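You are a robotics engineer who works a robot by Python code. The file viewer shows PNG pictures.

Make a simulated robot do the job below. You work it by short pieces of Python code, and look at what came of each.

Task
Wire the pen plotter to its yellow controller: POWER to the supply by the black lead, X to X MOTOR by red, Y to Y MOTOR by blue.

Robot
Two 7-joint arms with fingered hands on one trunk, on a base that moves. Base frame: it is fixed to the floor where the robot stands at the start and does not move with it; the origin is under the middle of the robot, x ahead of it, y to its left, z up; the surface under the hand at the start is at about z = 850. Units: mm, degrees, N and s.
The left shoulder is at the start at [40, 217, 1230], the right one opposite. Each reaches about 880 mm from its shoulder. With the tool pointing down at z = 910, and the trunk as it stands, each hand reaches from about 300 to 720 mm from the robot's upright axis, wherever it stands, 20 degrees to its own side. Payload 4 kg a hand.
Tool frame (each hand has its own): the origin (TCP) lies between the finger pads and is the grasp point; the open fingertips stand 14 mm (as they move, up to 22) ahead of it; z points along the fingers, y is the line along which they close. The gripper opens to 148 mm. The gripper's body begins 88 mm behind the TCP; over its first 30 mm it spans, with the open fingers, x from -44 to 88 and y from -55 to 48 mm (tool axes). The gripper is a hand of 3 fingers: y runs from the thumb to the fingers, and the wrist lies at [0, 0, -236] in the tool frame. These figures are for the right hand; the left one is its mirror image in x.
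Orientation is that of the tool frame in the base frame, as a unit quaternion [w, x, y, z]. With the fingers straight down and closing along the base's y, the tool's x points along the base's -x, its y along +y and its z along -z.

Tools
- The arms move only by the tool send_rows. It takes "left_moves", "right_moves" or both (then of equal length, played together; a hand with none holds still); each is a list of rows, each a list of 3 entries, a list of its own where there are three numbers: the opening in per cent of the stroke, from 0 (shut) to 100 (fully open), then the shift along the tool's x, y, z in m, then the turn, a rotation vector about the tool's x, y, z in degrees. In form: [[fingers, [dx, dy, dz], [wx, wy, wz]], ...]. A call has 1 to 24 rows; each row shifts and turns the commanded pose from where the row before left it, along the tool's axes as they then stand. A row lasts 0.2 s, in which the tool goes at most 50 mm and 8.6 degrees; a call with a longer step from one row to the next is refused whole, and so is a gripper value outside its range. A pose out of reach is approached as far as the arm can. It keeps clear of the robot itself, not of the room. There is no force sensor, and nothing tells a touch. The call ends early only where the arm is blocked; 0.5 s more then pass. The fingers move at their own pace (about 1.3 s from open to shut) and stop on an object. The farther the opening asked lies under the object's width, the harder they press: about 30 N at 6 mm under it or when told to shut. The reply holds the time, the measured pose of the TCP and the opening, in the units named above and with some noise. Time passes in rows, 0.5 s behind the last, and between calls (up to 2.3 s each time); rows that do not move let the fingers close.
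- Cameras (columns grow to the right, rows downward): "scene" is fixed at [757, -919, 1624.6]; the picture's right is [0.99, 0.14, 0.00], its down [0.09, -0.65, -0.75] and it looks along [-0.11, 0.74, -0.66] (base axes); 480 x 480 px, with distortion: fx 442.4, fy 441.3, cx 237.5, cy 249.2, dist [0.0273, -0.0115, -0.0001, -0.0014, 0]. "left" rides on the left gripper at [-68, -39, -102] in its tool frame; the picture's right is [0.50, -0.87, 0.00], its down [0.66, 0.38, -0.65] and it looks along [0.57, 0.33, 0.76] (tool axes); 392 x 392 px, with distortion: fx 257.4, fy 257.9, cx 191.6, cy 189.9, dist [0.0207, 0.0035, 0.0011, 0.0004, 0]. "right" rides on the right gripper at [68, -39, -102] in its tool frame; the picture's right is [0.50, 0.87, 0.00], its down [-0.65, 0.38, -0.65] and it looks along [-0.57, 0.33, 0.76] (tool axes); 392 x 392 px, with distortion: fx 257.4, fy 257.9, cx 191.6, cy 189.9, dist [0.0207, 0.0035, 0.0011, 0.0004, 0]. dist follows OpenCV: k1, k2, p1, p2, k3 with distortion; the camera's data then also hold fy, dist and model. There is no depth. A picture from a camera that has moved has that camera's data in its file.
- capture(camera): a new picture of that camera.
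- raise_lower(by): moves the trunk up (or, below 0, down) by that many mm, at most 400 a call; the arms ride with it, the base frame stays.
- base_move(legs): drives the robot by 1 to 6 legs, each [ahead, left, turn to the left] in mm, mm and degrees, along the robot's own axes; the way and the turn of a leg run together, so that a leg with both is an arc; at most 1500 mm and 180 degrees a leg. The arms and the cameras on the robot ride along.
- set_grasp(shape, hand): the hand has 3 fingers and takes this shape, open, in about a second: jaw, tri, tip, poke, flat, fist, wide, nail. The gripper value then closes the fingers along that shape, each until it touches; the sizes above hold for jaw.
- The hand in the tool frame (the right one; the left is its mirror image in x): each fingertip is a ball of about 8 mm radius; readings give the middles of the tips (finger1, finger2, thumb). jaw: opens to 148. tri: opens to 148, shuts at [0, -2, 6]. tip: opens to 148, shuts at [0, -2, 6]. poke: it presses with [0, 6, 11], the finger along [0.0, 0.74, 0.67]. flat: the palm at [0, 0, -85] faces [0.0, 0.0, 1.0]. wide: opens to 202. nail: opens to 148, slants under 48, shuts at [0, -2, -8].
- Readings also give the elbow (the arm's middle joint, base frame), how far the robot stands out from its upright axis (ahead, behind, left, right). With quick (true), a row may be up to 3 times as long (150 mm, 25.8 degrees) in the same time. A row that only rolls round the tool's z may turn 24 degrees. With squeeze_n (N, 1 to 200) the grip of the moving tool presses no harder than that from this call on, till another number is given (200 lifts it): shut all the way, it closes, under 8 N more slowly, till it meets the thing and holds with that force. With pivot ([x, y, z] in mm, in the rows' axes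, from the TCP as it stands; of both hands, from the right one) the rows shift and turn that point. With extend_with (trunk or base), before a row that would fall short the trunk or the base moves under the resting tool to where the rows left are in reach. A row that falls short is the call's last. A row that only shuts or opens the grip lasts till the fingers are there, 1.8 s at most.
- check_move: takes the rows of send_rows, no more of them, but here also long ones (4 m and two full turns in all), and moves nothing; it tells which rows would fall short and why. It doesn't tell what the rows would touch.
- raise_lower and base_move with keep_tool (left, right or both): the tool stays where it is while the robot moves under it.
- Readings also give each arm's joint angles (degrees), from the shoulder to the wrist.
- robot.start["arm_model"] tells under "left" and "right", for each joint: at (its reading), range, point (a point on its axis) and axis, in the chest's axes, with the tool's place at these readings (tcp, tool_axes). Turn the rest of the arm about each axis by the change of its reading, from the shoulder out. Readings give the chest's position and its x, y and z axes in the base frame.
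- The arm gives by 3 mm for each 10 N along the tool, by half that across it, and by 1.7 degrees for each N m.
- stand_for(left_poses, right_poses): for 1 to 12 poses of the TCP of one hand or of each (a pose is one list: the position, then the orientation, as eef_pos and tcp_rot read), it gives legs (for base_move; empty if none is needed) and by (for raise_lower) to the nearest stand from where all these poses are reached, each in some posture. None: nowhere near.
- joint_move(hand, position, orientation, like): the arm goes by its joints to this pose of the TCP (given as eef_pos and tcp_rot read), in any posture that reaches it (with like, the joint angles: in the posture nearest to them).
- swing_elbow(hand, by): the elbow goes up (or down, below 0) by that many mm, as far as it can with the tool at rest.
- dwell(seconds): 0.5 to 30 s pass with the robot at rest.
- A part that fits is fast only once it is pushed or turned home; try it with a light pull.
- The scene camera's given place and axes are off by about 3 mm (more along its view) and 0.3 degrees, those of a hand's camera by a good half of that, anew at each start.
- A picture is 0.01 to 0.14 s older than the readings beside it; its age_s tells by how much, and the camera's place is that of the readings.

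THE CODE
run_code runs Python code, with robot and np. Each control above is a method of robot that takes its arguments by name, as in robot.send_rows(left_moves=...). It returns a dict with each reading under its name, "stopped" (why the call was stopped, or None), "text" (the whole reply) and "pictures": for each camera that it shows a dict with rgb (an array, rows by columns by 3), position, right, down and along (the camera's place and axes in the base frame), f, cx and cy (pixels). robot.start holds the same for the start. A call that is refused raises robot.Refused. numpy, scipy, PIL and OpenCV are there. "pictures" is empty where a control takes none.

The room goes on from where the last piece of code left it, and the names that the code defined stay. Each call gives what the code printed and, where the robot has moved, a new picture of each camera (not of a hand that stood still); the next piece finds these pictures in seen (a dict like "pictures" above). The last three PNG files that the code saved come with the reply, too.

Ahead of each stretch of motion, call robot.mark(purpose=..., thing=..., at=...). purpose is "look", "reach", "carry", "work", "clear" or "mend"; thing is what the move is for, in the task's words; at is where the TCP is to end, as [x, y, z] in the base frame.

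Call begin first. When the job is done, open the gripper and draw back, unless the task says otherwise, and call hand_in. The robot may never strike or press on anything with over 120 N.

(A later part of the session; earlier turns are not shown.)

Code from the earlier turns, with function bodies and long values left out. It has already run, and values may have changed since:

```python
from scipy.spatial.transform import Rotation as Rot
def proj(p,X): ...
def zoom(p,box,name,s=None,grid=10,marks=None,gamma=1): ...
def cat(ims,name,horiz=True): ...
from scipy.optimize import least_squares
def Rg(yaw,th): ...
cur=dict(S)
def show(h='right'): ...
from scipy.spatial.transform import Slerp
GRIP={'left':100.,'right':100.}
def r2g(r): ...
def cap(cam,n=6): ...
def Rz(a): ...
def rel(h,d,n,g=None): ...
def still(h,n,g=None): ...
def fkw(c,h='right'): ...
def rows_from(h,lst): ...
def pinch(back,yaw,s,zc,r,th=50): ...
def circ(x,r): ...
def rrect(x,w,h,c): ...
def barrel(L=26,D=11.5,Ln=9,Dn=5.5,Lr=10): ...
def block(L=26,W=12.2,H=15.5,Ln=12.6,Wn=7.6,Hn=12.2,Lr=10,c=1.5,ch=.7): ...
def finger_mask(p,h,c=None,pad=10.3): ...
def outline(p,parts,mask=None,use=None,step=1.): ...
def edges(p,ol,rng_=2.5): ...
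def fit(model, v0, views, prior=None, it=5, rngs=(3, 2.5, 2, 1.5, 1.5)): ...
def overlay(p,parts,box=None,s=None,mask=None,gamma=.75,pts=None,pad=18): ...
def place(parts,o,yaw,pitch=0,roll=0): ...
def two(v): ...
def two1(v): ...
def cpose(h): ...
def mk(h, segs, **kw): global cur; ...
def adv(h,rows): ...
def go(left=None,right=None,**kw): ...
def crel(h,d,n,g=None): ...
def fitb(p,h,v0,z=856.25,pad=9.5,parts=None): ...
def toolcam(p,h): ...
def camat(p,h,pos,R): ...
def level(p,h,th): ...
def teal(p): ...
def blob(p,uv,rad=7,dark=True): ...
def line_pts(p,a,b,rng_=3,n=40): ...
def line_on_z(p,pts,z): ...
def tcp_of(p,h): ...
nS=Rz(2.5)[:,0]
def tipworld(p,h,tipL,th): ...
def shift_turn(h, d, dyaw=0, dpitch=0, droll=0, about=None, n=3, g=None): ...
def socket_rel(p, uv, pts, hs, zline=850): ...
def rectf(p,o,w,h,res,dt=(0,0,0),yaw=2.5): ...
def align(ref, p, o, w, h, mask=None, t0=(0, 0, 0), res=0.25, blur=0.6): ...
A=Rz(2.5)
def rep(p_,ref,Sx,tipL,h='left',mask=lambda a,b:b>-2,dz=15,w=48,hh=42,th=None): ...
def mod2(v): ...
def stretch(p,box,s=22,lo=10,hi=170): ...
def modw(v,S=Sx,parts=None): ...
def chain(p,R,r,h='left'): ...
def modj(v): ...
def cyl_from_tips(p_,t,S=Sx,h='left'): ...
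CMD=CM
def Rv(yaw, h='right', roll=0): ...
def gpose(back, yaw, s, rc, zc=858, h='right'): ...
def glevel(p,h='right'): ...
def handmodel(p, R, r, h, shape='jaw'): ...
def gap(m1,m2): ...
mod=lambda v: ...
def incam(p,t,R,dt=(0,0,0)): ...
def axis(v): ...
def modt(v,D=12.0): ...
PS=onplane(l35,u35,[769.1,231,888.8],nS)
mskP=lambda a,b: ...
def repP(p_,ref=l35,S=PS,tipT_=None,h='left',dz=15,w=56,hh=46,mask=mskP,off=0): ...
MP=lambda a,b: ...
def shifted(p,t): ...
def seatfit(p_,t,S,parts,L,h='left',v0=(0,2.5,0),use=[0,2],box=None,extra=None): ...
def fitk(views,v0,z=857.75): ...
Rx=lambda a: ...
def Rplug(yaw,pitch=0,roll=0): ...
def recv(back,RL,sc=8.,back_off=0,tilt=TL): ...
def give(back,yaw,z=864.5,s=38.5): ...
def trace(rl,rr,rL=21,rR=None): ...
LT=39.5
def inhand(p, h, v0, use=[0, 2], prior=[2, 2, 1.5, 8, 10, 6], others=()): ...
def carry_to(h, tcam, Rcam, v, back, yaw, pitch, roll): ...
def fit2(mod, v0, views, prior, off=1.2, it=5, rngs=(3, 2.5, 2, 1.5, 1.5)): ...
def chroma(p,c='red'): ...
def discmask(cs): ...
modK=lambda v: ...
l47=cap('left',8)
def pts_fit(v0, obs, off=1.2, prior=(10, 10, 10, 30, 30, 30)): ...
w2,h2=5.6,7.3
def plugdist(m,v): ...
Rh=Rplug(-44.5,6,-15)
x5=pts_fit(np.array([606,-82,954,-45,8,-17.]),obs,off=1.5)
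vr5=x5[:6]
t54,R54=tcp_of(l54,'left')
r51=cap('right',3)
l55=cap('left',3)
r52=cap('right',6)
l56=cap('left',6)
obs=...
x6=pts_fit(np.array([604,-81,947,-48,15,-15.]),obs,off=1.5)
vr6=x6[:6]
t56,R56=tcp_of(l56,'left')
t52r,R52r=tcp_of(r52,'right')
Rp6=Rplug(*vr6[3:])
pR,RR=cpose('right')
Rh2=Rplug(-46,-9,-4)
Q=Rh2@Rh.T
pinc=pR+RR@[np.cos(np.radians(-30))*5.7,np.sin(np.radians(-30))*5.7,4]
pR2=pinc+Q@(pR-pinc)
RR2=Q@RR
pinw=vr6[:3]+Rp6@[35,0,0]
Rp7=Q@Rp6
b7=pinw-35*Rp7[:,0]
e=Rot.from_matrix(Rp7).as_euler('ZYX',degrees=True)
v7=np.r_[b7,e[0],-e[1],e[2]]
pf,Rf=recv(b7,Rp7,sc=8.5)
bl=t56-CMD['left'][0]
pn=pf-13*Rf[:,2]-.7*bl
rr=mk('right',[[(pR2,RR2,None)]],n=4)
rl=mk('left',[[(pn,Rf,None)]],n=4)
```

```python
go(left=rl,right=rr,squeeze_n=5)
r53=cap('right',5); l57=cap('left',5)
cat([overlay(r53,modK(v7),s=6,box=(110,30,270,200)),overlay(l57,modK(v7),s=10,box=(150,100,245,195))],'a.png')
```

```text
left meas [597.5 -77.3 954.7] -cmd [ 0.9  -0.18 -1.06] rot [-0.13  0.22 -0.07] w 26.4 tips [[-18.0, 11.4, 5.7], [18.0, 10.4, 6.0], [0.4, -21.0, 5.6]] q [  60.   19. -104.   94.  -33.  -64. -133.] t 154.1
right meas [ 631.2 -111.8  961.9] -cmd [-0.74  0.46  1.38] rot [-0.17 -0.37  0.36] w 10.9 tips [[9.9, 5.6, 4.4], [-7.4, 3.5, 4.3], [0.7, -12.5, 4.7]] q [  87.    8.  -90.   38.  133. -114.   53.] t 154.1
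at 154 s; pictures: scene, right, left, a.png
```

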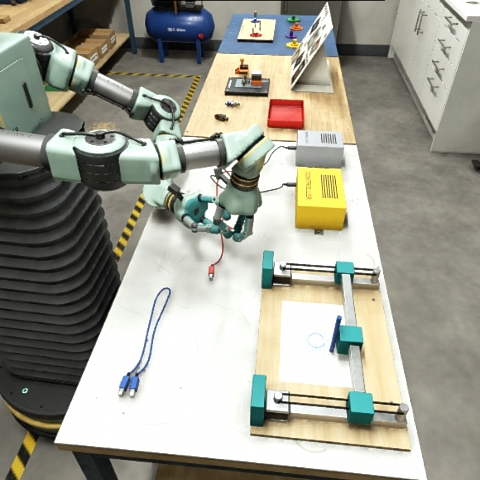

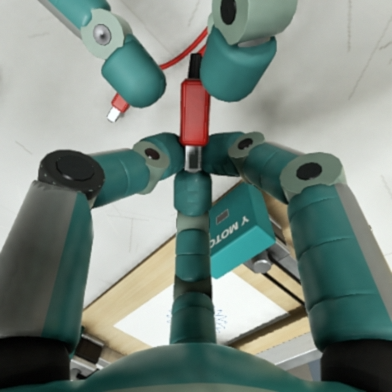

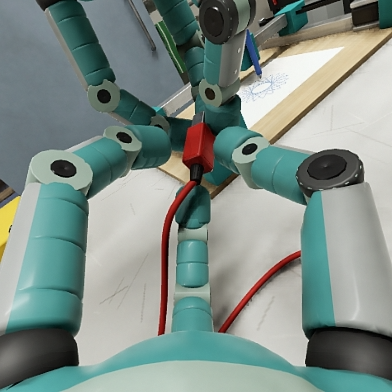

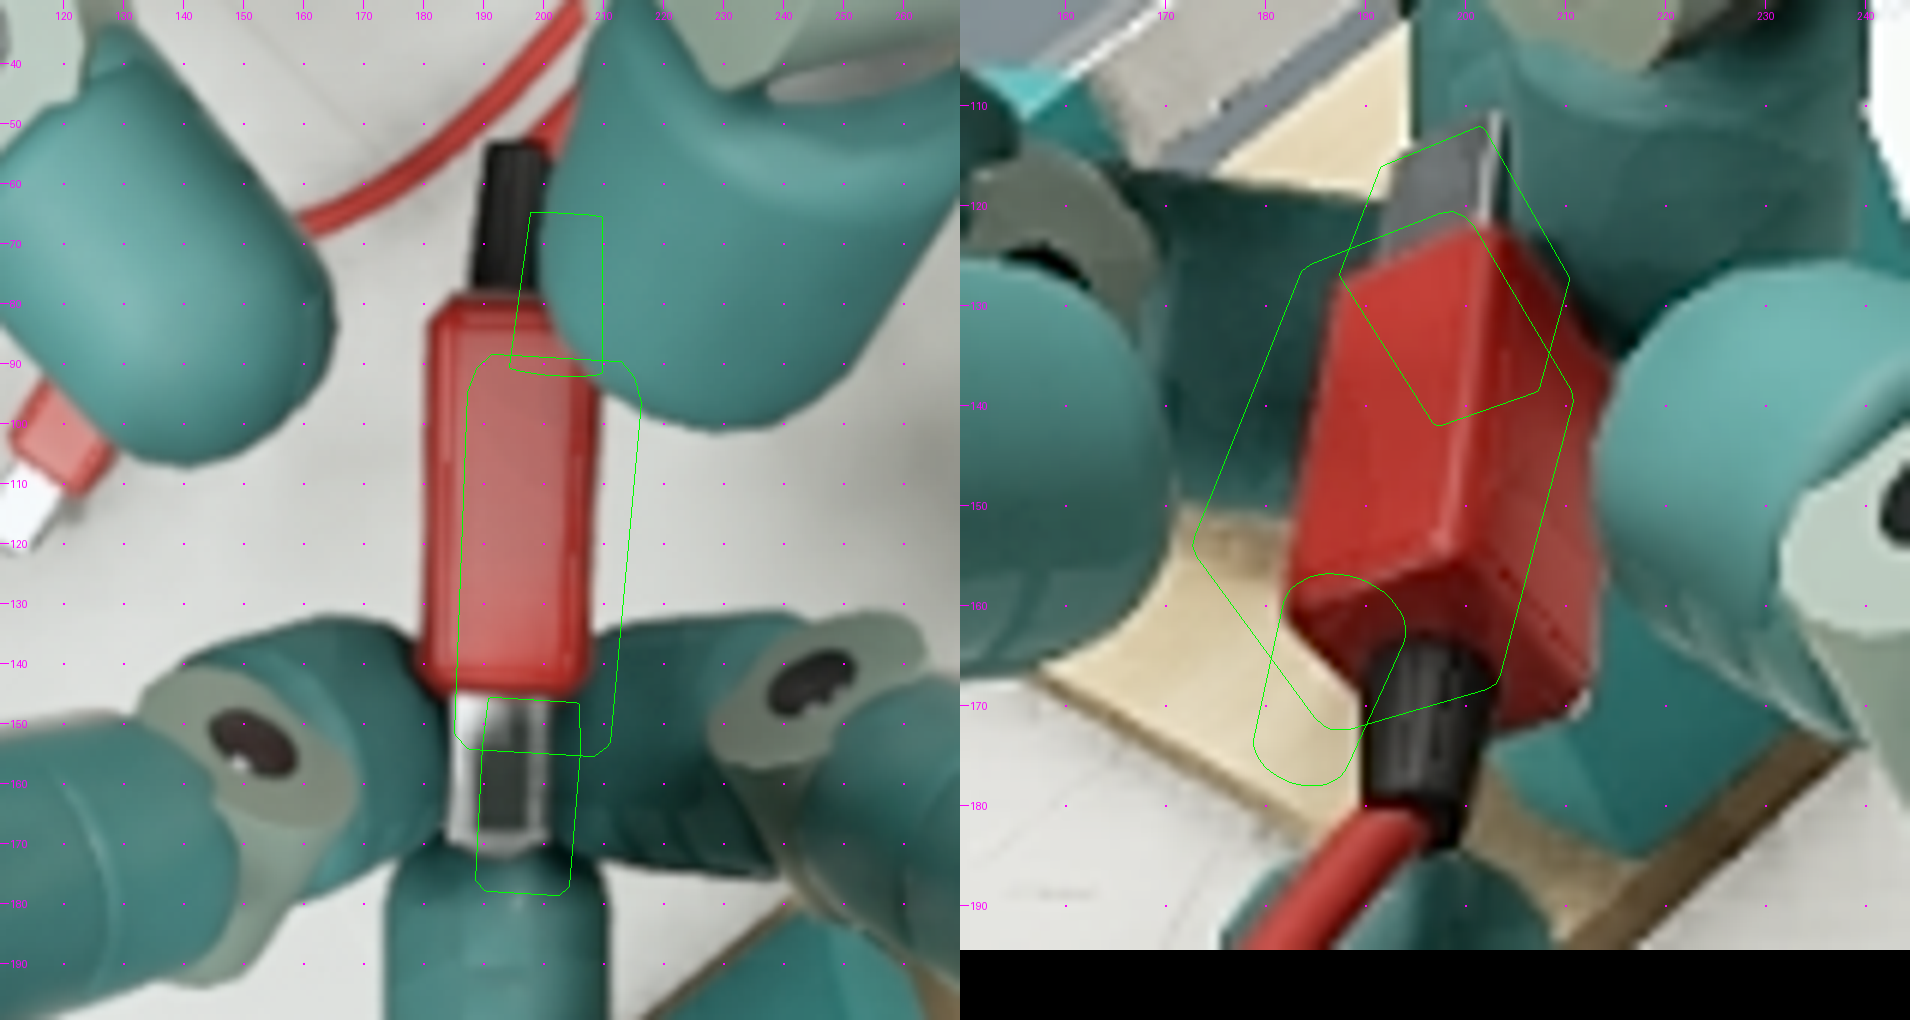

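```python
obs=[(1,r53,[.4,-w2,h2],(181.7,83.5),1.2),(1,r53,[26.5,-w2,h2],(180.3,143.5),1),(1,r53,[26.5,w2,h2],(206.3,143.7),1),
     (1,r53,[39.3,-3.6,6],(184.3,170),1),(1,r53,[39.3,3.6,6],(200.3,170),1),(1,r53,[-10,0,0],(196.5,53),1.2),
     (0,l57,[.4,-w2,h2],(198.7,154.7),.8),(0,l57,[26.5,-w2,h2],(203,122.5),.8),(0,l57,[.4,w2,h2],(182.5,160),.8),(0,l57,[26.5,w2,h2],(187.7,127.7),.8),(0,l57,[.4,-w2,-h2],(211.5,169.7),.8),(0,l57,[-10,0,0],(195,180.5),1.2),
     (0,l57,[39.3,-3.6,6],(203.2,110.7),.8),(0,l57,[39.3,3.6,6],(193.7,114.7),.8),(0,l57,[26.5,-w2,-h2],(214.7,137),1)]
x7=pts_fit(v7.copy(),obs,off=1.5); vr7=x7[:6]
t57,R57=tcp_of(l57,'left'); t53r,R53r=tcp_of(r53,'right'); Rp7=Rplug(*vr7[3:])
print('right tips in plug frame',(t53r+x7[6:9]+np.array(cur['right_fingertips'])@R53r.T-vr7[:3])@Rp7)
print('left tips',(t57+np.array(cur['left_fingertips'])@R57.T-vr7[:3])@Rp7)
cat([overlay(shifted(r53,x7[6:9]),modK(vr7),s=7,box=(150,40,230,190)),overlay(l57,modK(vr7),s=11,box=(165,100,235,195))],'a.png')
mR=handmodel(t53r+x7[6:9],R53r,11.6,'right')
for dp in (0,-3):
    pf,Rf=recv(vr7[:3]+[0,0,-dp*.15],Rplug(vr7[3],vr7[4]+dp,vr7[5]),sc=9); m=handmodel(pf,Rf,20,'left'); print(dp,gap(m,mR),'low',(m[0][:,2]-m[1]).min().round(),'to go',R57.T@(pf-t57),np.degrees(Rot.from_matrix(R57.T@Rf).as_rotvec()))
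```

```text
[605.39 -83.5  951.67 -45.71  11.77  -2.25   2.49  -2.38   0.3 ] [1.17 0.45 0.65 0.47 0.71 1.45 1.07 0.49 0.92] [-0.1 -2.2  0.7 -0.1 -0.7  0.4  0.8 -0.  -0.1  0.4 -0.6  2.1  0.3 -1.
  0.5 -1.7 -1.8  0.3 -0.7  0.4  1.1  1.6 -0.1  0.1  0.4 -0.4 -0.2  0.1
  0.6  1.5]
right tips in plug frame [[ 35.96   9.    -1.08]
 [ 49.29  -1.27  -5.6 ]
 [ 35.32 -11.29  -0.47]]
left tips [[ -5.65  10.43  23.23]
 [ -9.9    9.81 -12.53]
 [ -1.39 -21.1    3.84]]
0 [(('th0', 'th0'), np.float64(4.8)), (('th0', 'th1'), np.float64(8.6)), (('f10', 'f11'), np.float64(11.9))] low 846.0 to go [ 3.78 -1.13 15.07] [-1.77 -7.29 -2.17]
-3 [(('th0', 'th0'), np.float64(4.7)), (('th0', 'th1'), np.float64(8.7)), (('f10', 'f10'), np.float64(11.0))] low 858.0 to go [ 3.49 -1.15 15.12] [-1.88 -4.37 -1.49]
at 154 s; pictures: a.png
```

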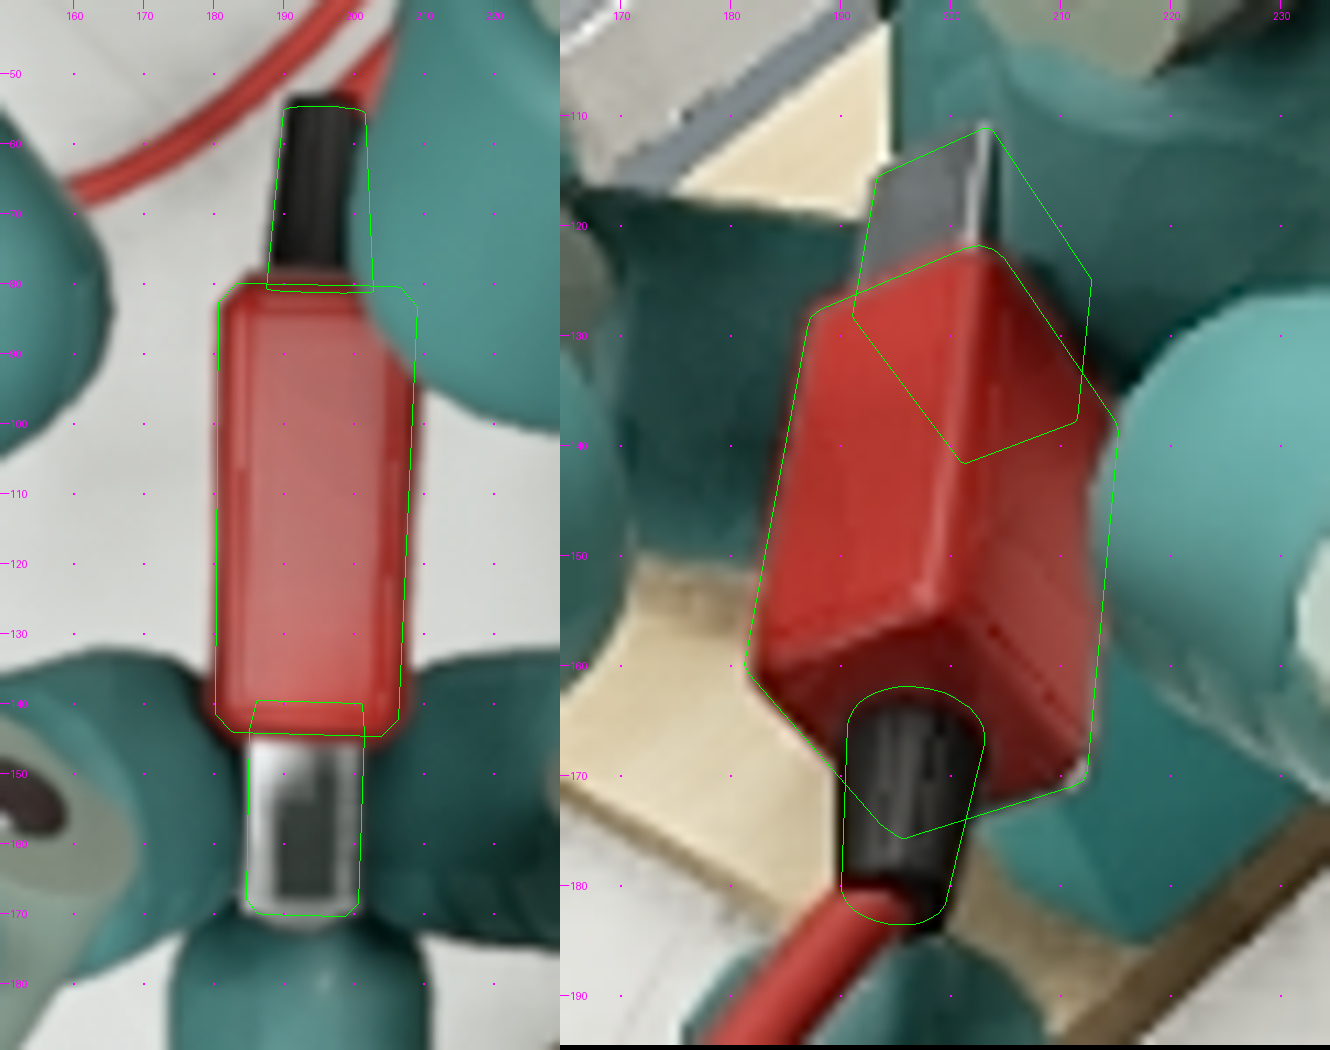

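```python
p,R=cpose('left'); Rn=R@Rot.from_rotvec(np.radians([-1.5,0,-1.3])).as_matrix()
rows=mk('left',[[(p+R@[2.7,-.8,4],Rn,None)],[(p+R@[2.6,-1.1,15.3],Rn,None)]],n=1,ease=False)+still('left',1)
go(left=rows,squeeze_n=6)
r54=cap('right',4); l58=cap('left',4)
cat([zoom(r54,(110,0,280,190),'t.jpg',s=5),zoom(l58,(140,95,260,215),'t.jpg',s=8,marks=proj(toolcam(l47,'left'),[[0,0,6],[0,0,-3]]))],'a.png')
```

```text
left meas [609.1 -84.5 954.9] -cmd [0.33 2.18 0.68] rot [-0.04  0.01 -0.  ] w 26.4 tips [[-18.0, 11.4, 5.7], [18.0, 10.4, 6.0], [0.4, -21.0, 5.6]] q [  60.   16. -103.   91.  -33.  -64. -132.] t 154.9
at 155 s; pictures: scene, left, a.png
```

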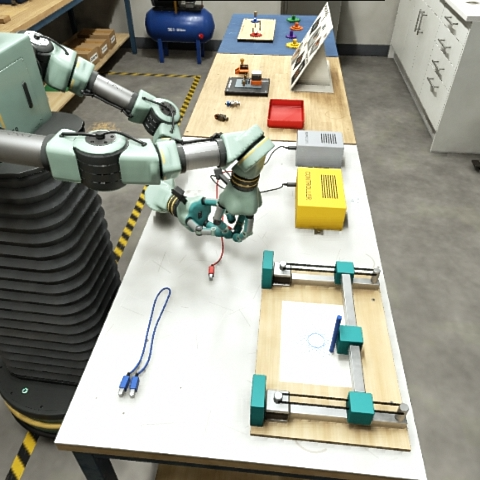

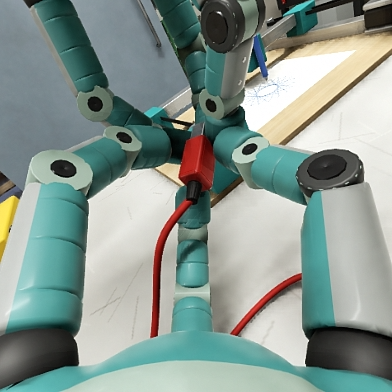

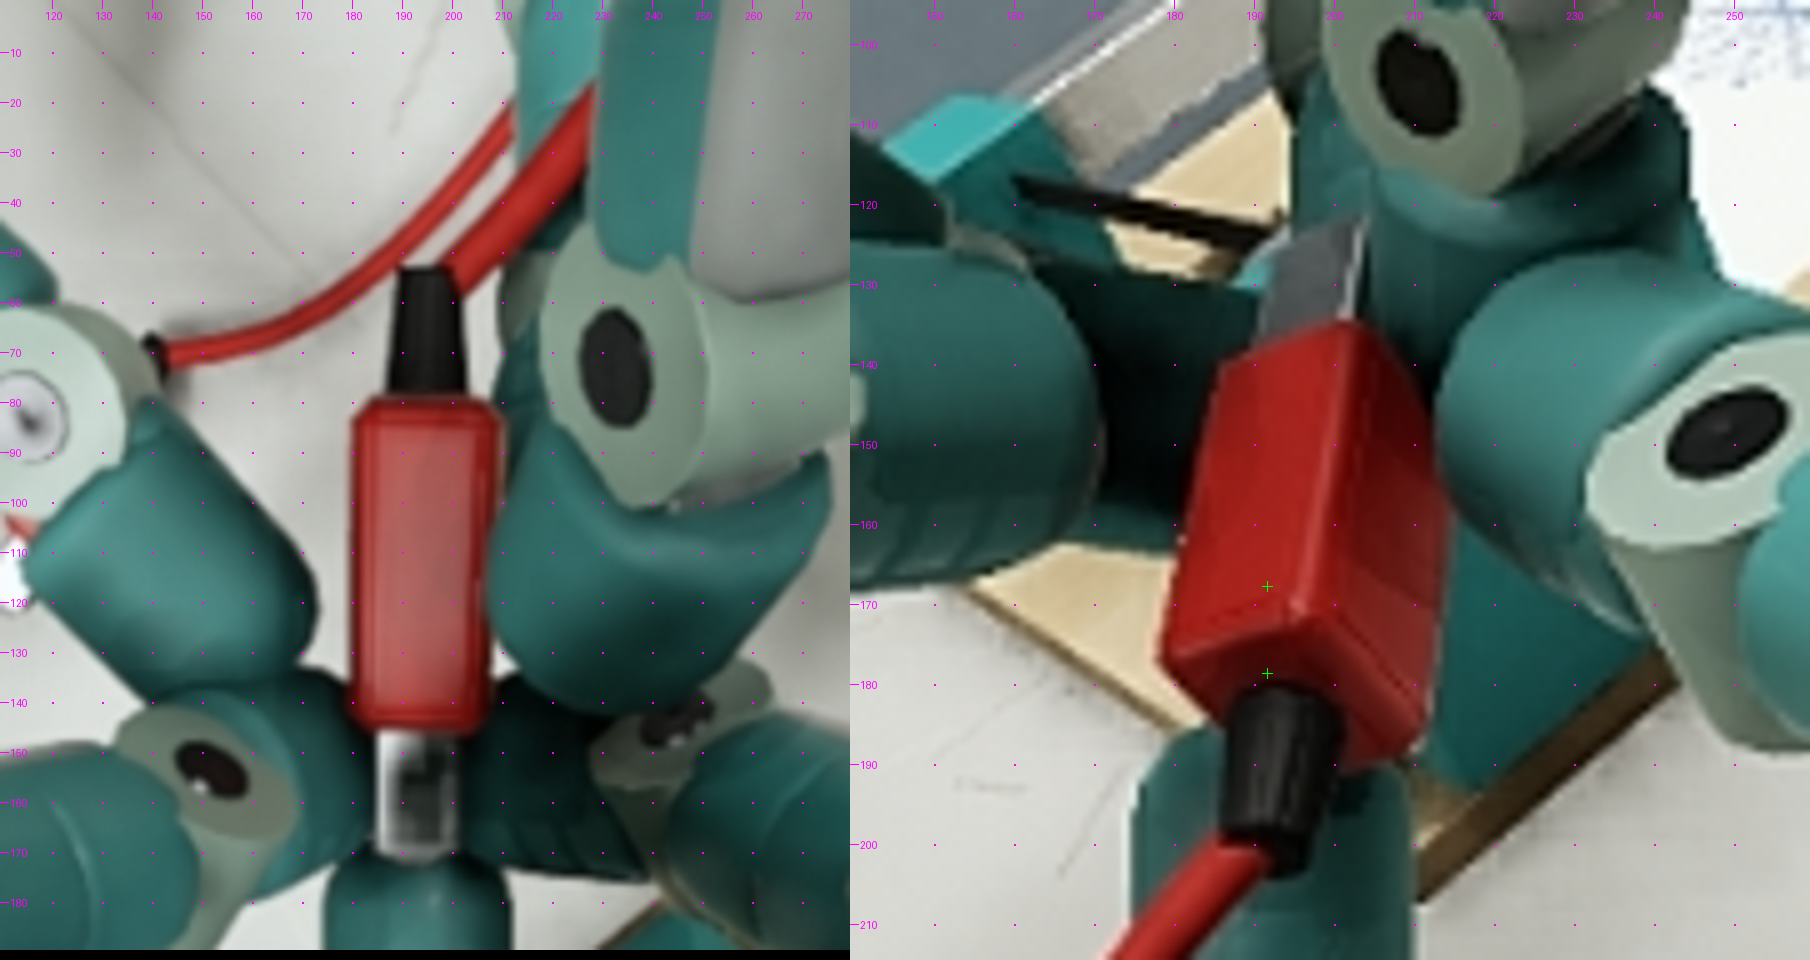

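```python
p,R=cpose('left')
go(left=crel('left',R@[1.6,0,0],1)+still('left',1,r2g(18))+still('left',1,r2g(15))+still('left',2,r2g(11.5)),squeeze_n=6)
r55=cap('right',4); l59=cap('left',4)
cat([zoom(r55,(110,0,280,190),'t.jpg',s=5),zoom(l59,(140,95,260,215),'t.jpg',s=8,marks=proj(toolcam(l47,'left'),[[0,0,6],[0,0,-3]]))],'a.png')
```

```text
left meas [608.9 -86.1 952.3] -cmd [ 0.1   0.72 -0.32] rot [-0.24 -0.1   0.  ] w 19.4 tips [[-13.6, 8.2, 4.9], [13.7, 7.3, 4.9], [-0.1, -15.8, 5.2]] q [  60.   16. -103.   90.  -33.  -64. -132.] t 156.3
at 156 s; pictures: scene, left, a.png
```

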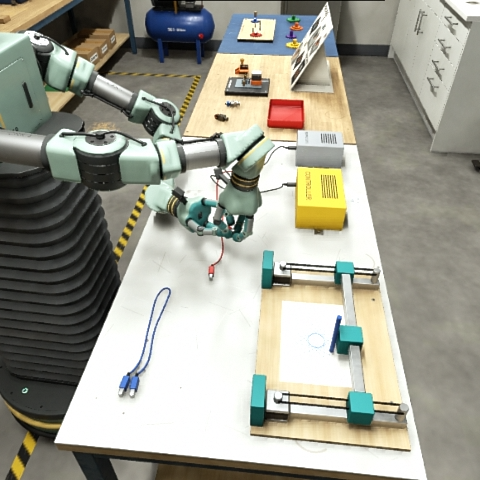

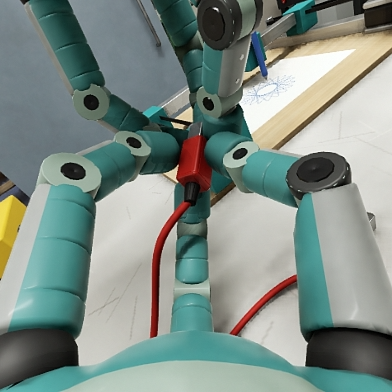

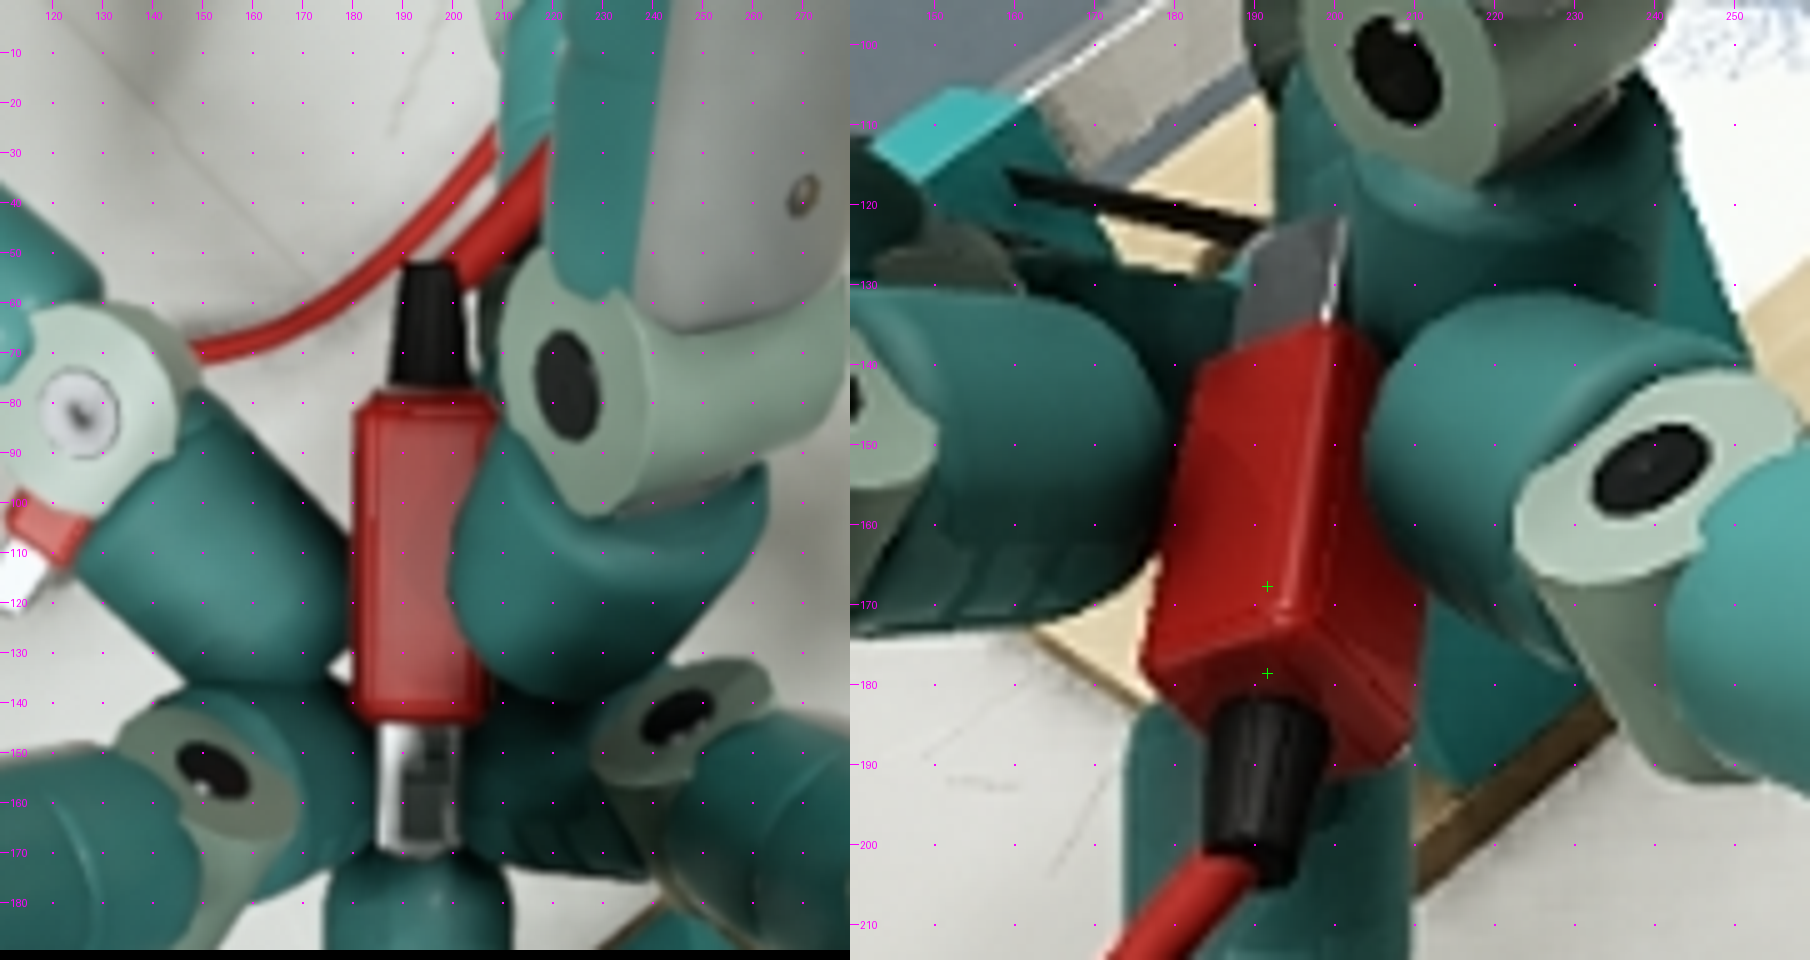

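```python
p,R=cpose('right'); f=Rz(-46)[:,0]; g=r2g(19)
tgt=p+15*f+[-6,-5,24]
robot.mark(purpose='clear',thing='red lead, first plug',at=[float(x) for x in tgt])
rr=crel('right',2*f,1,g); keep=CMD['right']; CMD['right']=adv('right',rr); GRIP['right']=g
rr+=mk('right',[[(p+9*f+[0,0,8],R,g),(tgt,Rv(-52),g)]],n=4); CMD['right']=keep
go(right=rr,squeeze_n=4)
r56=cap('right',6); l60=cap('left',6); show('left')
cat([zoom(r56,(130,20,260,170),'t.jpg',s=6),zoom(l60,(160,110,240,215),'t.jpg',s=10)],'a.png')
```

```text
right meas [ 635.6 -127.3  984. ] -cmd [-0.76  0.75 -0.52] rot [ 0.17 -0.15  0.28] w 21.5 tips [[15.2, 10.5, 6.5], [-16.0, 9.1, 5.8], [0.0, -18.5, 6.0]] q [  90.   16.  -93.   57.  125. -106.   67.] t 158.6
left [608.8 -85.7 951.8] q [59.8, 16.4, -102.7, 90.5, -32.9, -64.3, -132.3] w 19.5 tips [[-13.3, 8.3, 5.2], [12.8, 7.2, 5.3], [-0.1, -15.8, 5.2]] elbow [347.9, 291.4, 1043.5] base [0.8, -0.5, 0.1] t 158.6
at 159 s; pictures: scene, right, a.png
```

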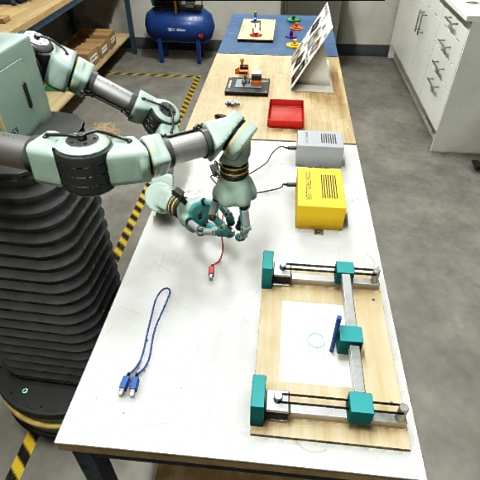

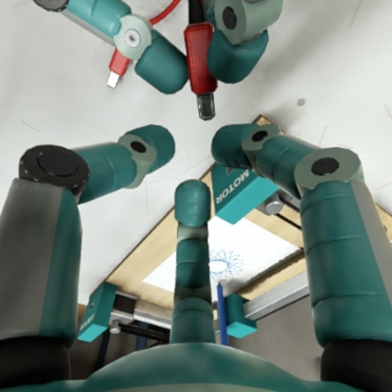

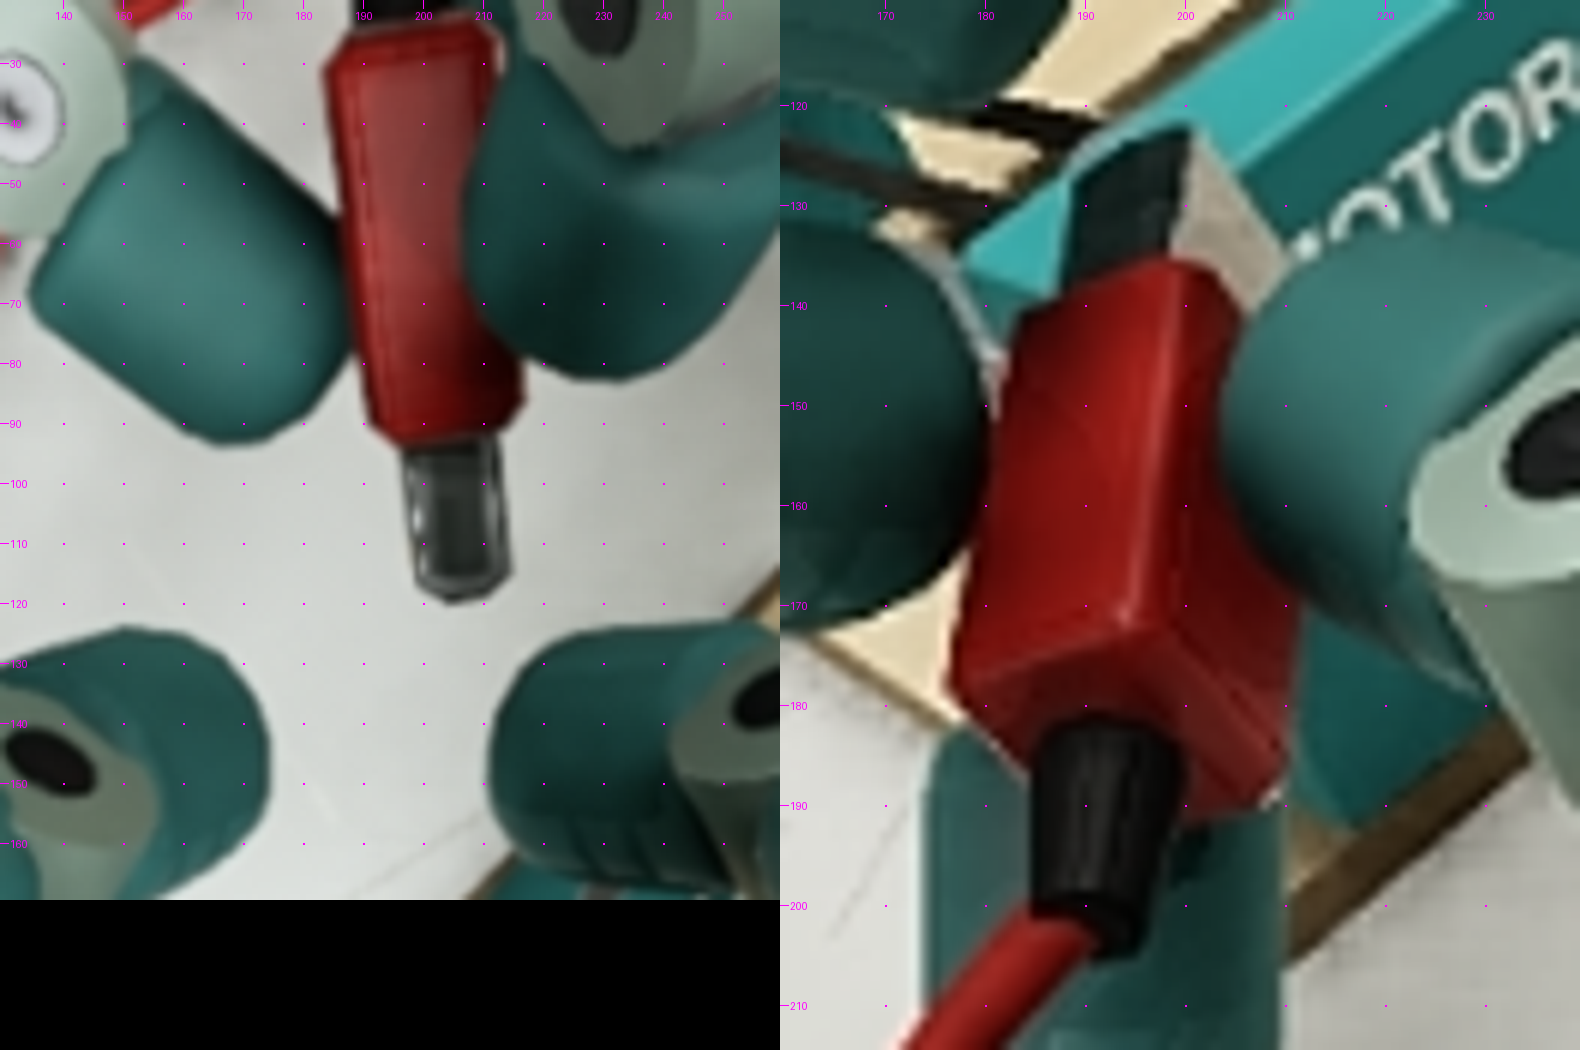

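```python
obs=[(1,r56,[.4,-w2,h2],(184,31.5),1.2),(1,r56,[26.5,-w2,h2],(191.7,91.3),1.2),(1,r56,[26.5,w2,h2],(216,88),1.2),(1,r56,[.4,w2,h2],(212,28),1.2),
     (1,r56,[38.5,-3.6,6],(198.8,116.7),1),(1,r56,[38.5,3.6,6],(214.3,115),1),
     (0,l60,[.4,-w2,h2],(195,172),.7),(0,l60,[26.5,-w2,h2],(199.5,135.7),.7),(0,l60,[.4,w2,h2],(176.7,178),.7),(0,l60,[26.5,w2,h2],(183.5,141),.7),(0,l60,[.4,-w2,-h2],(209,188),.8),(0,l60,[-10,0,0],(190.3,201),1.2),
     (0,l60,[38.5,-3.6,6],(200.5,122.3),.8),(0,l60,[38.5,3.6,6],(188.7,127.5),.8)]
x8=pts_fit(vr7.copy(),obs,off=1.5); v8=x8[:6]
t60,R60=tcp_of(l60,'left')
def to_tool(v,t,R):
    RP=Rplug(*v[3:6])@Rx(90); b=R.T@(v[:3]-t); M=R.T@RP
    e=Rot.from_matrix(Rg(0,76)@M).as_euler('ZYX',degrees=True); print('back',b,'tip',b+LT*M[:,0],'yaw,pitch,roll with the hand at Rg(0,76)',e*[1,-1,1]); return b,M
bT,MT=to_tool(v8,t60,R60)
print('left tips in plug frame',(t60+np.array(cur['left_fingertips'])@R60.T-v8[:3])@Rplug(*v8[3:])@Rx(90))
cat([overlay(shifted(r56,x8[6:9]),modK(v8),s=9,box=(165,10,235,130)),overlay(l60,modK(v8),s=11,box=(160,115,230,210))],'a.png')
```

```text
[608.21 -82.67 948.57 -43.85  12.66  -2.84   4.18  -1.48   2.54] [1.21 0.37 0.72 0.5  0.78 1.49 1.03 0.41 1.05] [ 0.9 -0.7  1.   1.6 -0.3  1.6 -1.4 -1.1  1.   0.1 -0.7 -0.2  0.2  0.1
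  1.  -1.7 -1.4  0.2 -1.2  0.4  1.   1.5  0.3 -0.  -0.3  0.7  1.  -0.3]
back [ 3.44  1.27 -3.  ] tip [-2.03 -6.96 35.24] yaw,pitch,roll with the hand at Rg(0,76) [ 7.98 -1.85  0.29]
left tips in plug frame [[  8.8   15.67  -8.61]
 [  5.51 -10.22  -7.54]
 [ 11.99   1.91  14.96]]
at 159 s; pictures: a.png
```

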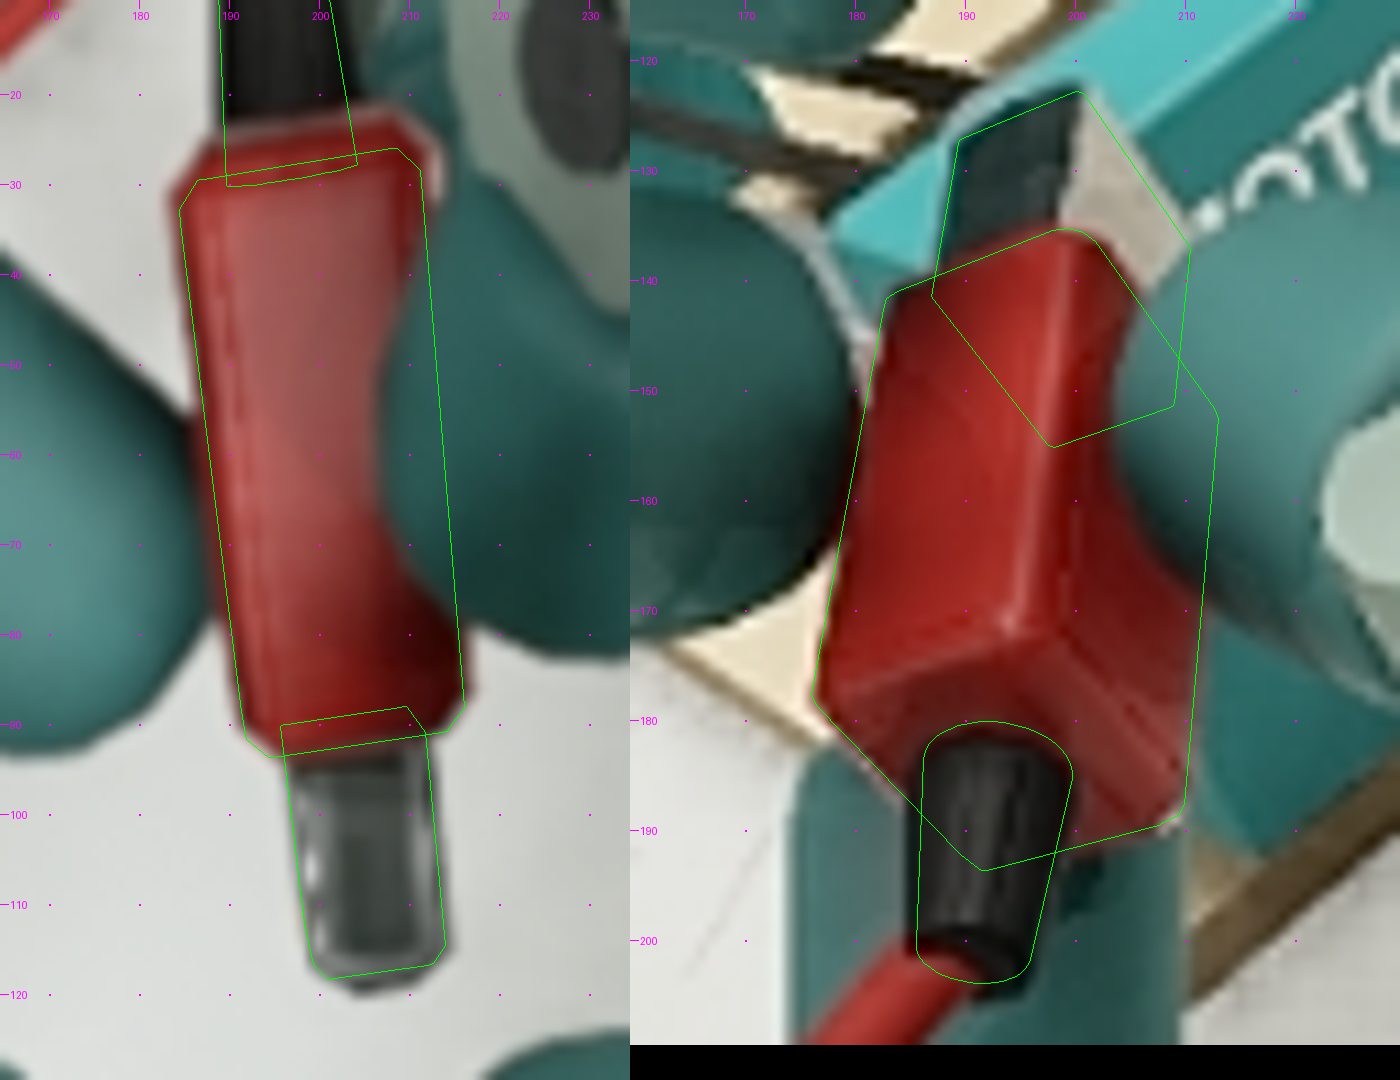

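```python
def pts_fit_c(v0,obs,tipsw,off=1.5,offl=1.2):
    # plug pose, offsets of both cameras, scale; the three fingertips touch the body
    def f(v):
        R=Rplug(*v[3:6]); o=[]; s=v[12]
        for i,p,X,u,sg in obs: o+=list((proj(shifted(p,v[6:9] if i else v[9:12]),[v[:3]+s*R@np.array(X,float)])[0]-u)/sg)
        T=(tipsw-v[:3])@R@Rx(90); c=np.array([7.2,5.5])*s
        d=[np.hypot(T[0,1]-c[0],T[0,2]+c[1])-8.3,np.hypot(T[1,1]+c[0],T[1,2]+c[1])-8.3,T[2,2]-6*s-7.7]
        return np.r_[o,np.array(d)/.6,v[6:9]/off,v[9:12]/offl,(s-1)/.04]
    r=least_squares(f,np.r_[v0,0,0,0,0,0,0,1]); print(r.x,np.sqrt(np.diag(np.linalg.inv(r.jac.T@r.jac))),r.fun[2*len(obs):].round(1),np.sqrt(np.mean(r.fun[:2*len(obs)]**2))); return r.x
tw=t60+np.array(cur['left_fingertips'])@R60.T
x9=pts_fit_c(v8,obs,tw); v9=x9[:6].copy(); print(x9[12]); print((tw-v9[:3])@Rplug(*v9[3:])@Rx(90),'left cam offset (tool)',R60.T@x9[9:12])
v9[:3]-=x9[9:12]; sc_=x9[12]; LT=39.5*sc_; bT,MT=to_tool(v9,t60,R60)
```

```text
[604.48 -81.58 951.   -44.3   13.91  -2.23   0.68  -0.87  -0.55  -0.5
   0.44   0.21   0.94] [0.85 0.78 0.54 0.53 0.87 1.53 0.84 0.81 1.3  0.99 0.71 0.77 0.01] [-0.7 -0.5 -0.8  0.5 -0.6 -0.4 -0.4  0.4  0.2 -1.5] 0.8025958141427157
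0.9413606728205144
[[ 11.8   12.29 -10.78]
 [  7.96 -13.52  -9.45]
 [ 14.89  -1.33  12.89]] left cam offset (tool) [-0.26  0.09 -0.64]
back [ 1.1  -0.07 -5.92] tip [-4.85 -8.09 29.9 ] yaw,pitch,roll with the hand at Rg(0,76) [ 9.2  -1.35  0.84]
at 159 s; pictures: none, as the robot has not moved
```

```python
LT=37.7; tipT=bT+LT*MT[:,0]; print(tipT)
XS=PS-61.2*A[:,1]; YS=PS-122.4*A[:,1]
RI=A@MT.T; print(XS,Rot.from_matrix(RI@Rg(0,76).T).as_euler('ZYX',degrees=True))
p1=XS-26*nS+[0,0,9]-RI@tipT
p0,R0=cpose('left'); sl=Slerp([0,1],Rot.from_matrix([R0,RI]))
rl=mk('left',[[(np.array([603,-35,962.]),sl(.15).as_matrix(),None),(np.array([655,120,950.]),sl(.8).as_matrix(),None),(p1,RI,None)]])
trace(rl,still('right',len(rl))); print(robot.check_move(left_moves=rl)['text'])
```

```text
[-4.93 -8.21 30.39]
[771.77 169.95 888.82] [-6.68 -1.46 -0.61]
[606. -72. 956.] [ 636. -128.  985.] [(('th0', 'f10'), np.float64(32.6))] low 878.0 970.0
[603. -43. 962.] [ 636. -128.  985.] [(('th0', 'f10'), np.float64(50.0))] low 883.0 970.0
[604. -18. 962.] [ 636. -128.  985.] [(('th0', 'f11'), np.float64(66.4))] low 884.0 970.0
[606.   4. 962.] [ 636. -128.  985.] [(('th0', 'f11'), np.float64(82.8))] low 886.0 970.0
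[610.  24. 961.] [ 636. -128.  985.] [(('th0', 'f12'), np.float64(97.7))] low 888.0 970.0
[616.  43. 960.] [ 636. -128.  985.] [(('th2', 'cam'), np.float64(105.9))] low 892.0 970.0
[624.  62. 958.] [ 636. -128.  985.] [(('th2', 'cam'), np.float64(116.8))] low 897.0 970.0
[633.  80. 956.] [ 636. -128.  985.] [(('th2', 'cam'), np.float64(131.4))] low 902.0 970.0
[643.  99. 953.] [ 636. -128.  985.] [(('th2', 'cam'), np.float64(149.5))] low 908.0 970.0
[654. 118. 950.] [ 636. -128.  985.] [(('th2', 'cam'), np.float64(171.1))] low 911.0 970.0
[672. 138. 938.] [ 636. -128.  985.] [(('pal', 'cam'), np.float64(194.3))] low 904.0 970.0
[699. 158. 911.] [ 636. -128.  985.] [(('f22', 'f12'), np.float64(224.2))] low 883.0 970.0
[714. 168. 896.] [ 636. -128.  985.] [(('wri', 'cam'), np.float64(230.8))] low 872.0 970.0
every row is in reach
left fingertips at the last pose, as now bent (base frame): [[719.0, 180.0, 887.0], [716.0, 154.0, 888.0], [723.0, 166.0, 910.0]]
at 159 s; pictures: scene
```

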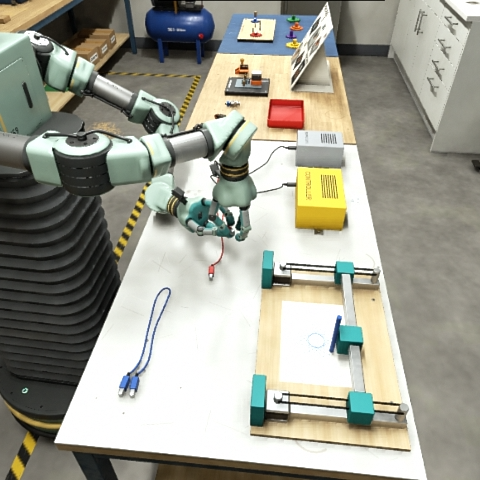

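```python
rl=mk('left',[[(np.array([603,-35,962.]),sl(.15).as_matrix(),None),(np.array([655,120,950.]),sl(.8).as_matrix(),None),(p1,RI,None)]],n=15)
robot.mark(purpose='carry',thing='red lead to X',at=[float(x) for x in p1])
go(left=rl,squeeze_n=6)
l61=cap('left',8); s61=cap('scene',12)
cat([zoom(l60,(160,110,240,215),'t.jpg',s=8),zoom(l61,(160,95,240,215),'t.jpg',s=8,marks=proj(l61,[XS])),zoom(s61,(215,130,315,230),'t.jpg',s=7,grid=0)],'a.png')
```

```text
left meas [716.9 170.  895.5] -cmd [ 2.92  2.43 -0.96] rot [ 0.03 -0.21  0.01] w 19.4 tips [[-13.1, 7.4, 5.1], [12.7, 7.0, 4.3], [-0.1, -15.8, 5.2]] q [ 45.  31. -67.  82. -16. -46. -80.] t 162.2
at 162 s; pictures: scene, left, a.png
```

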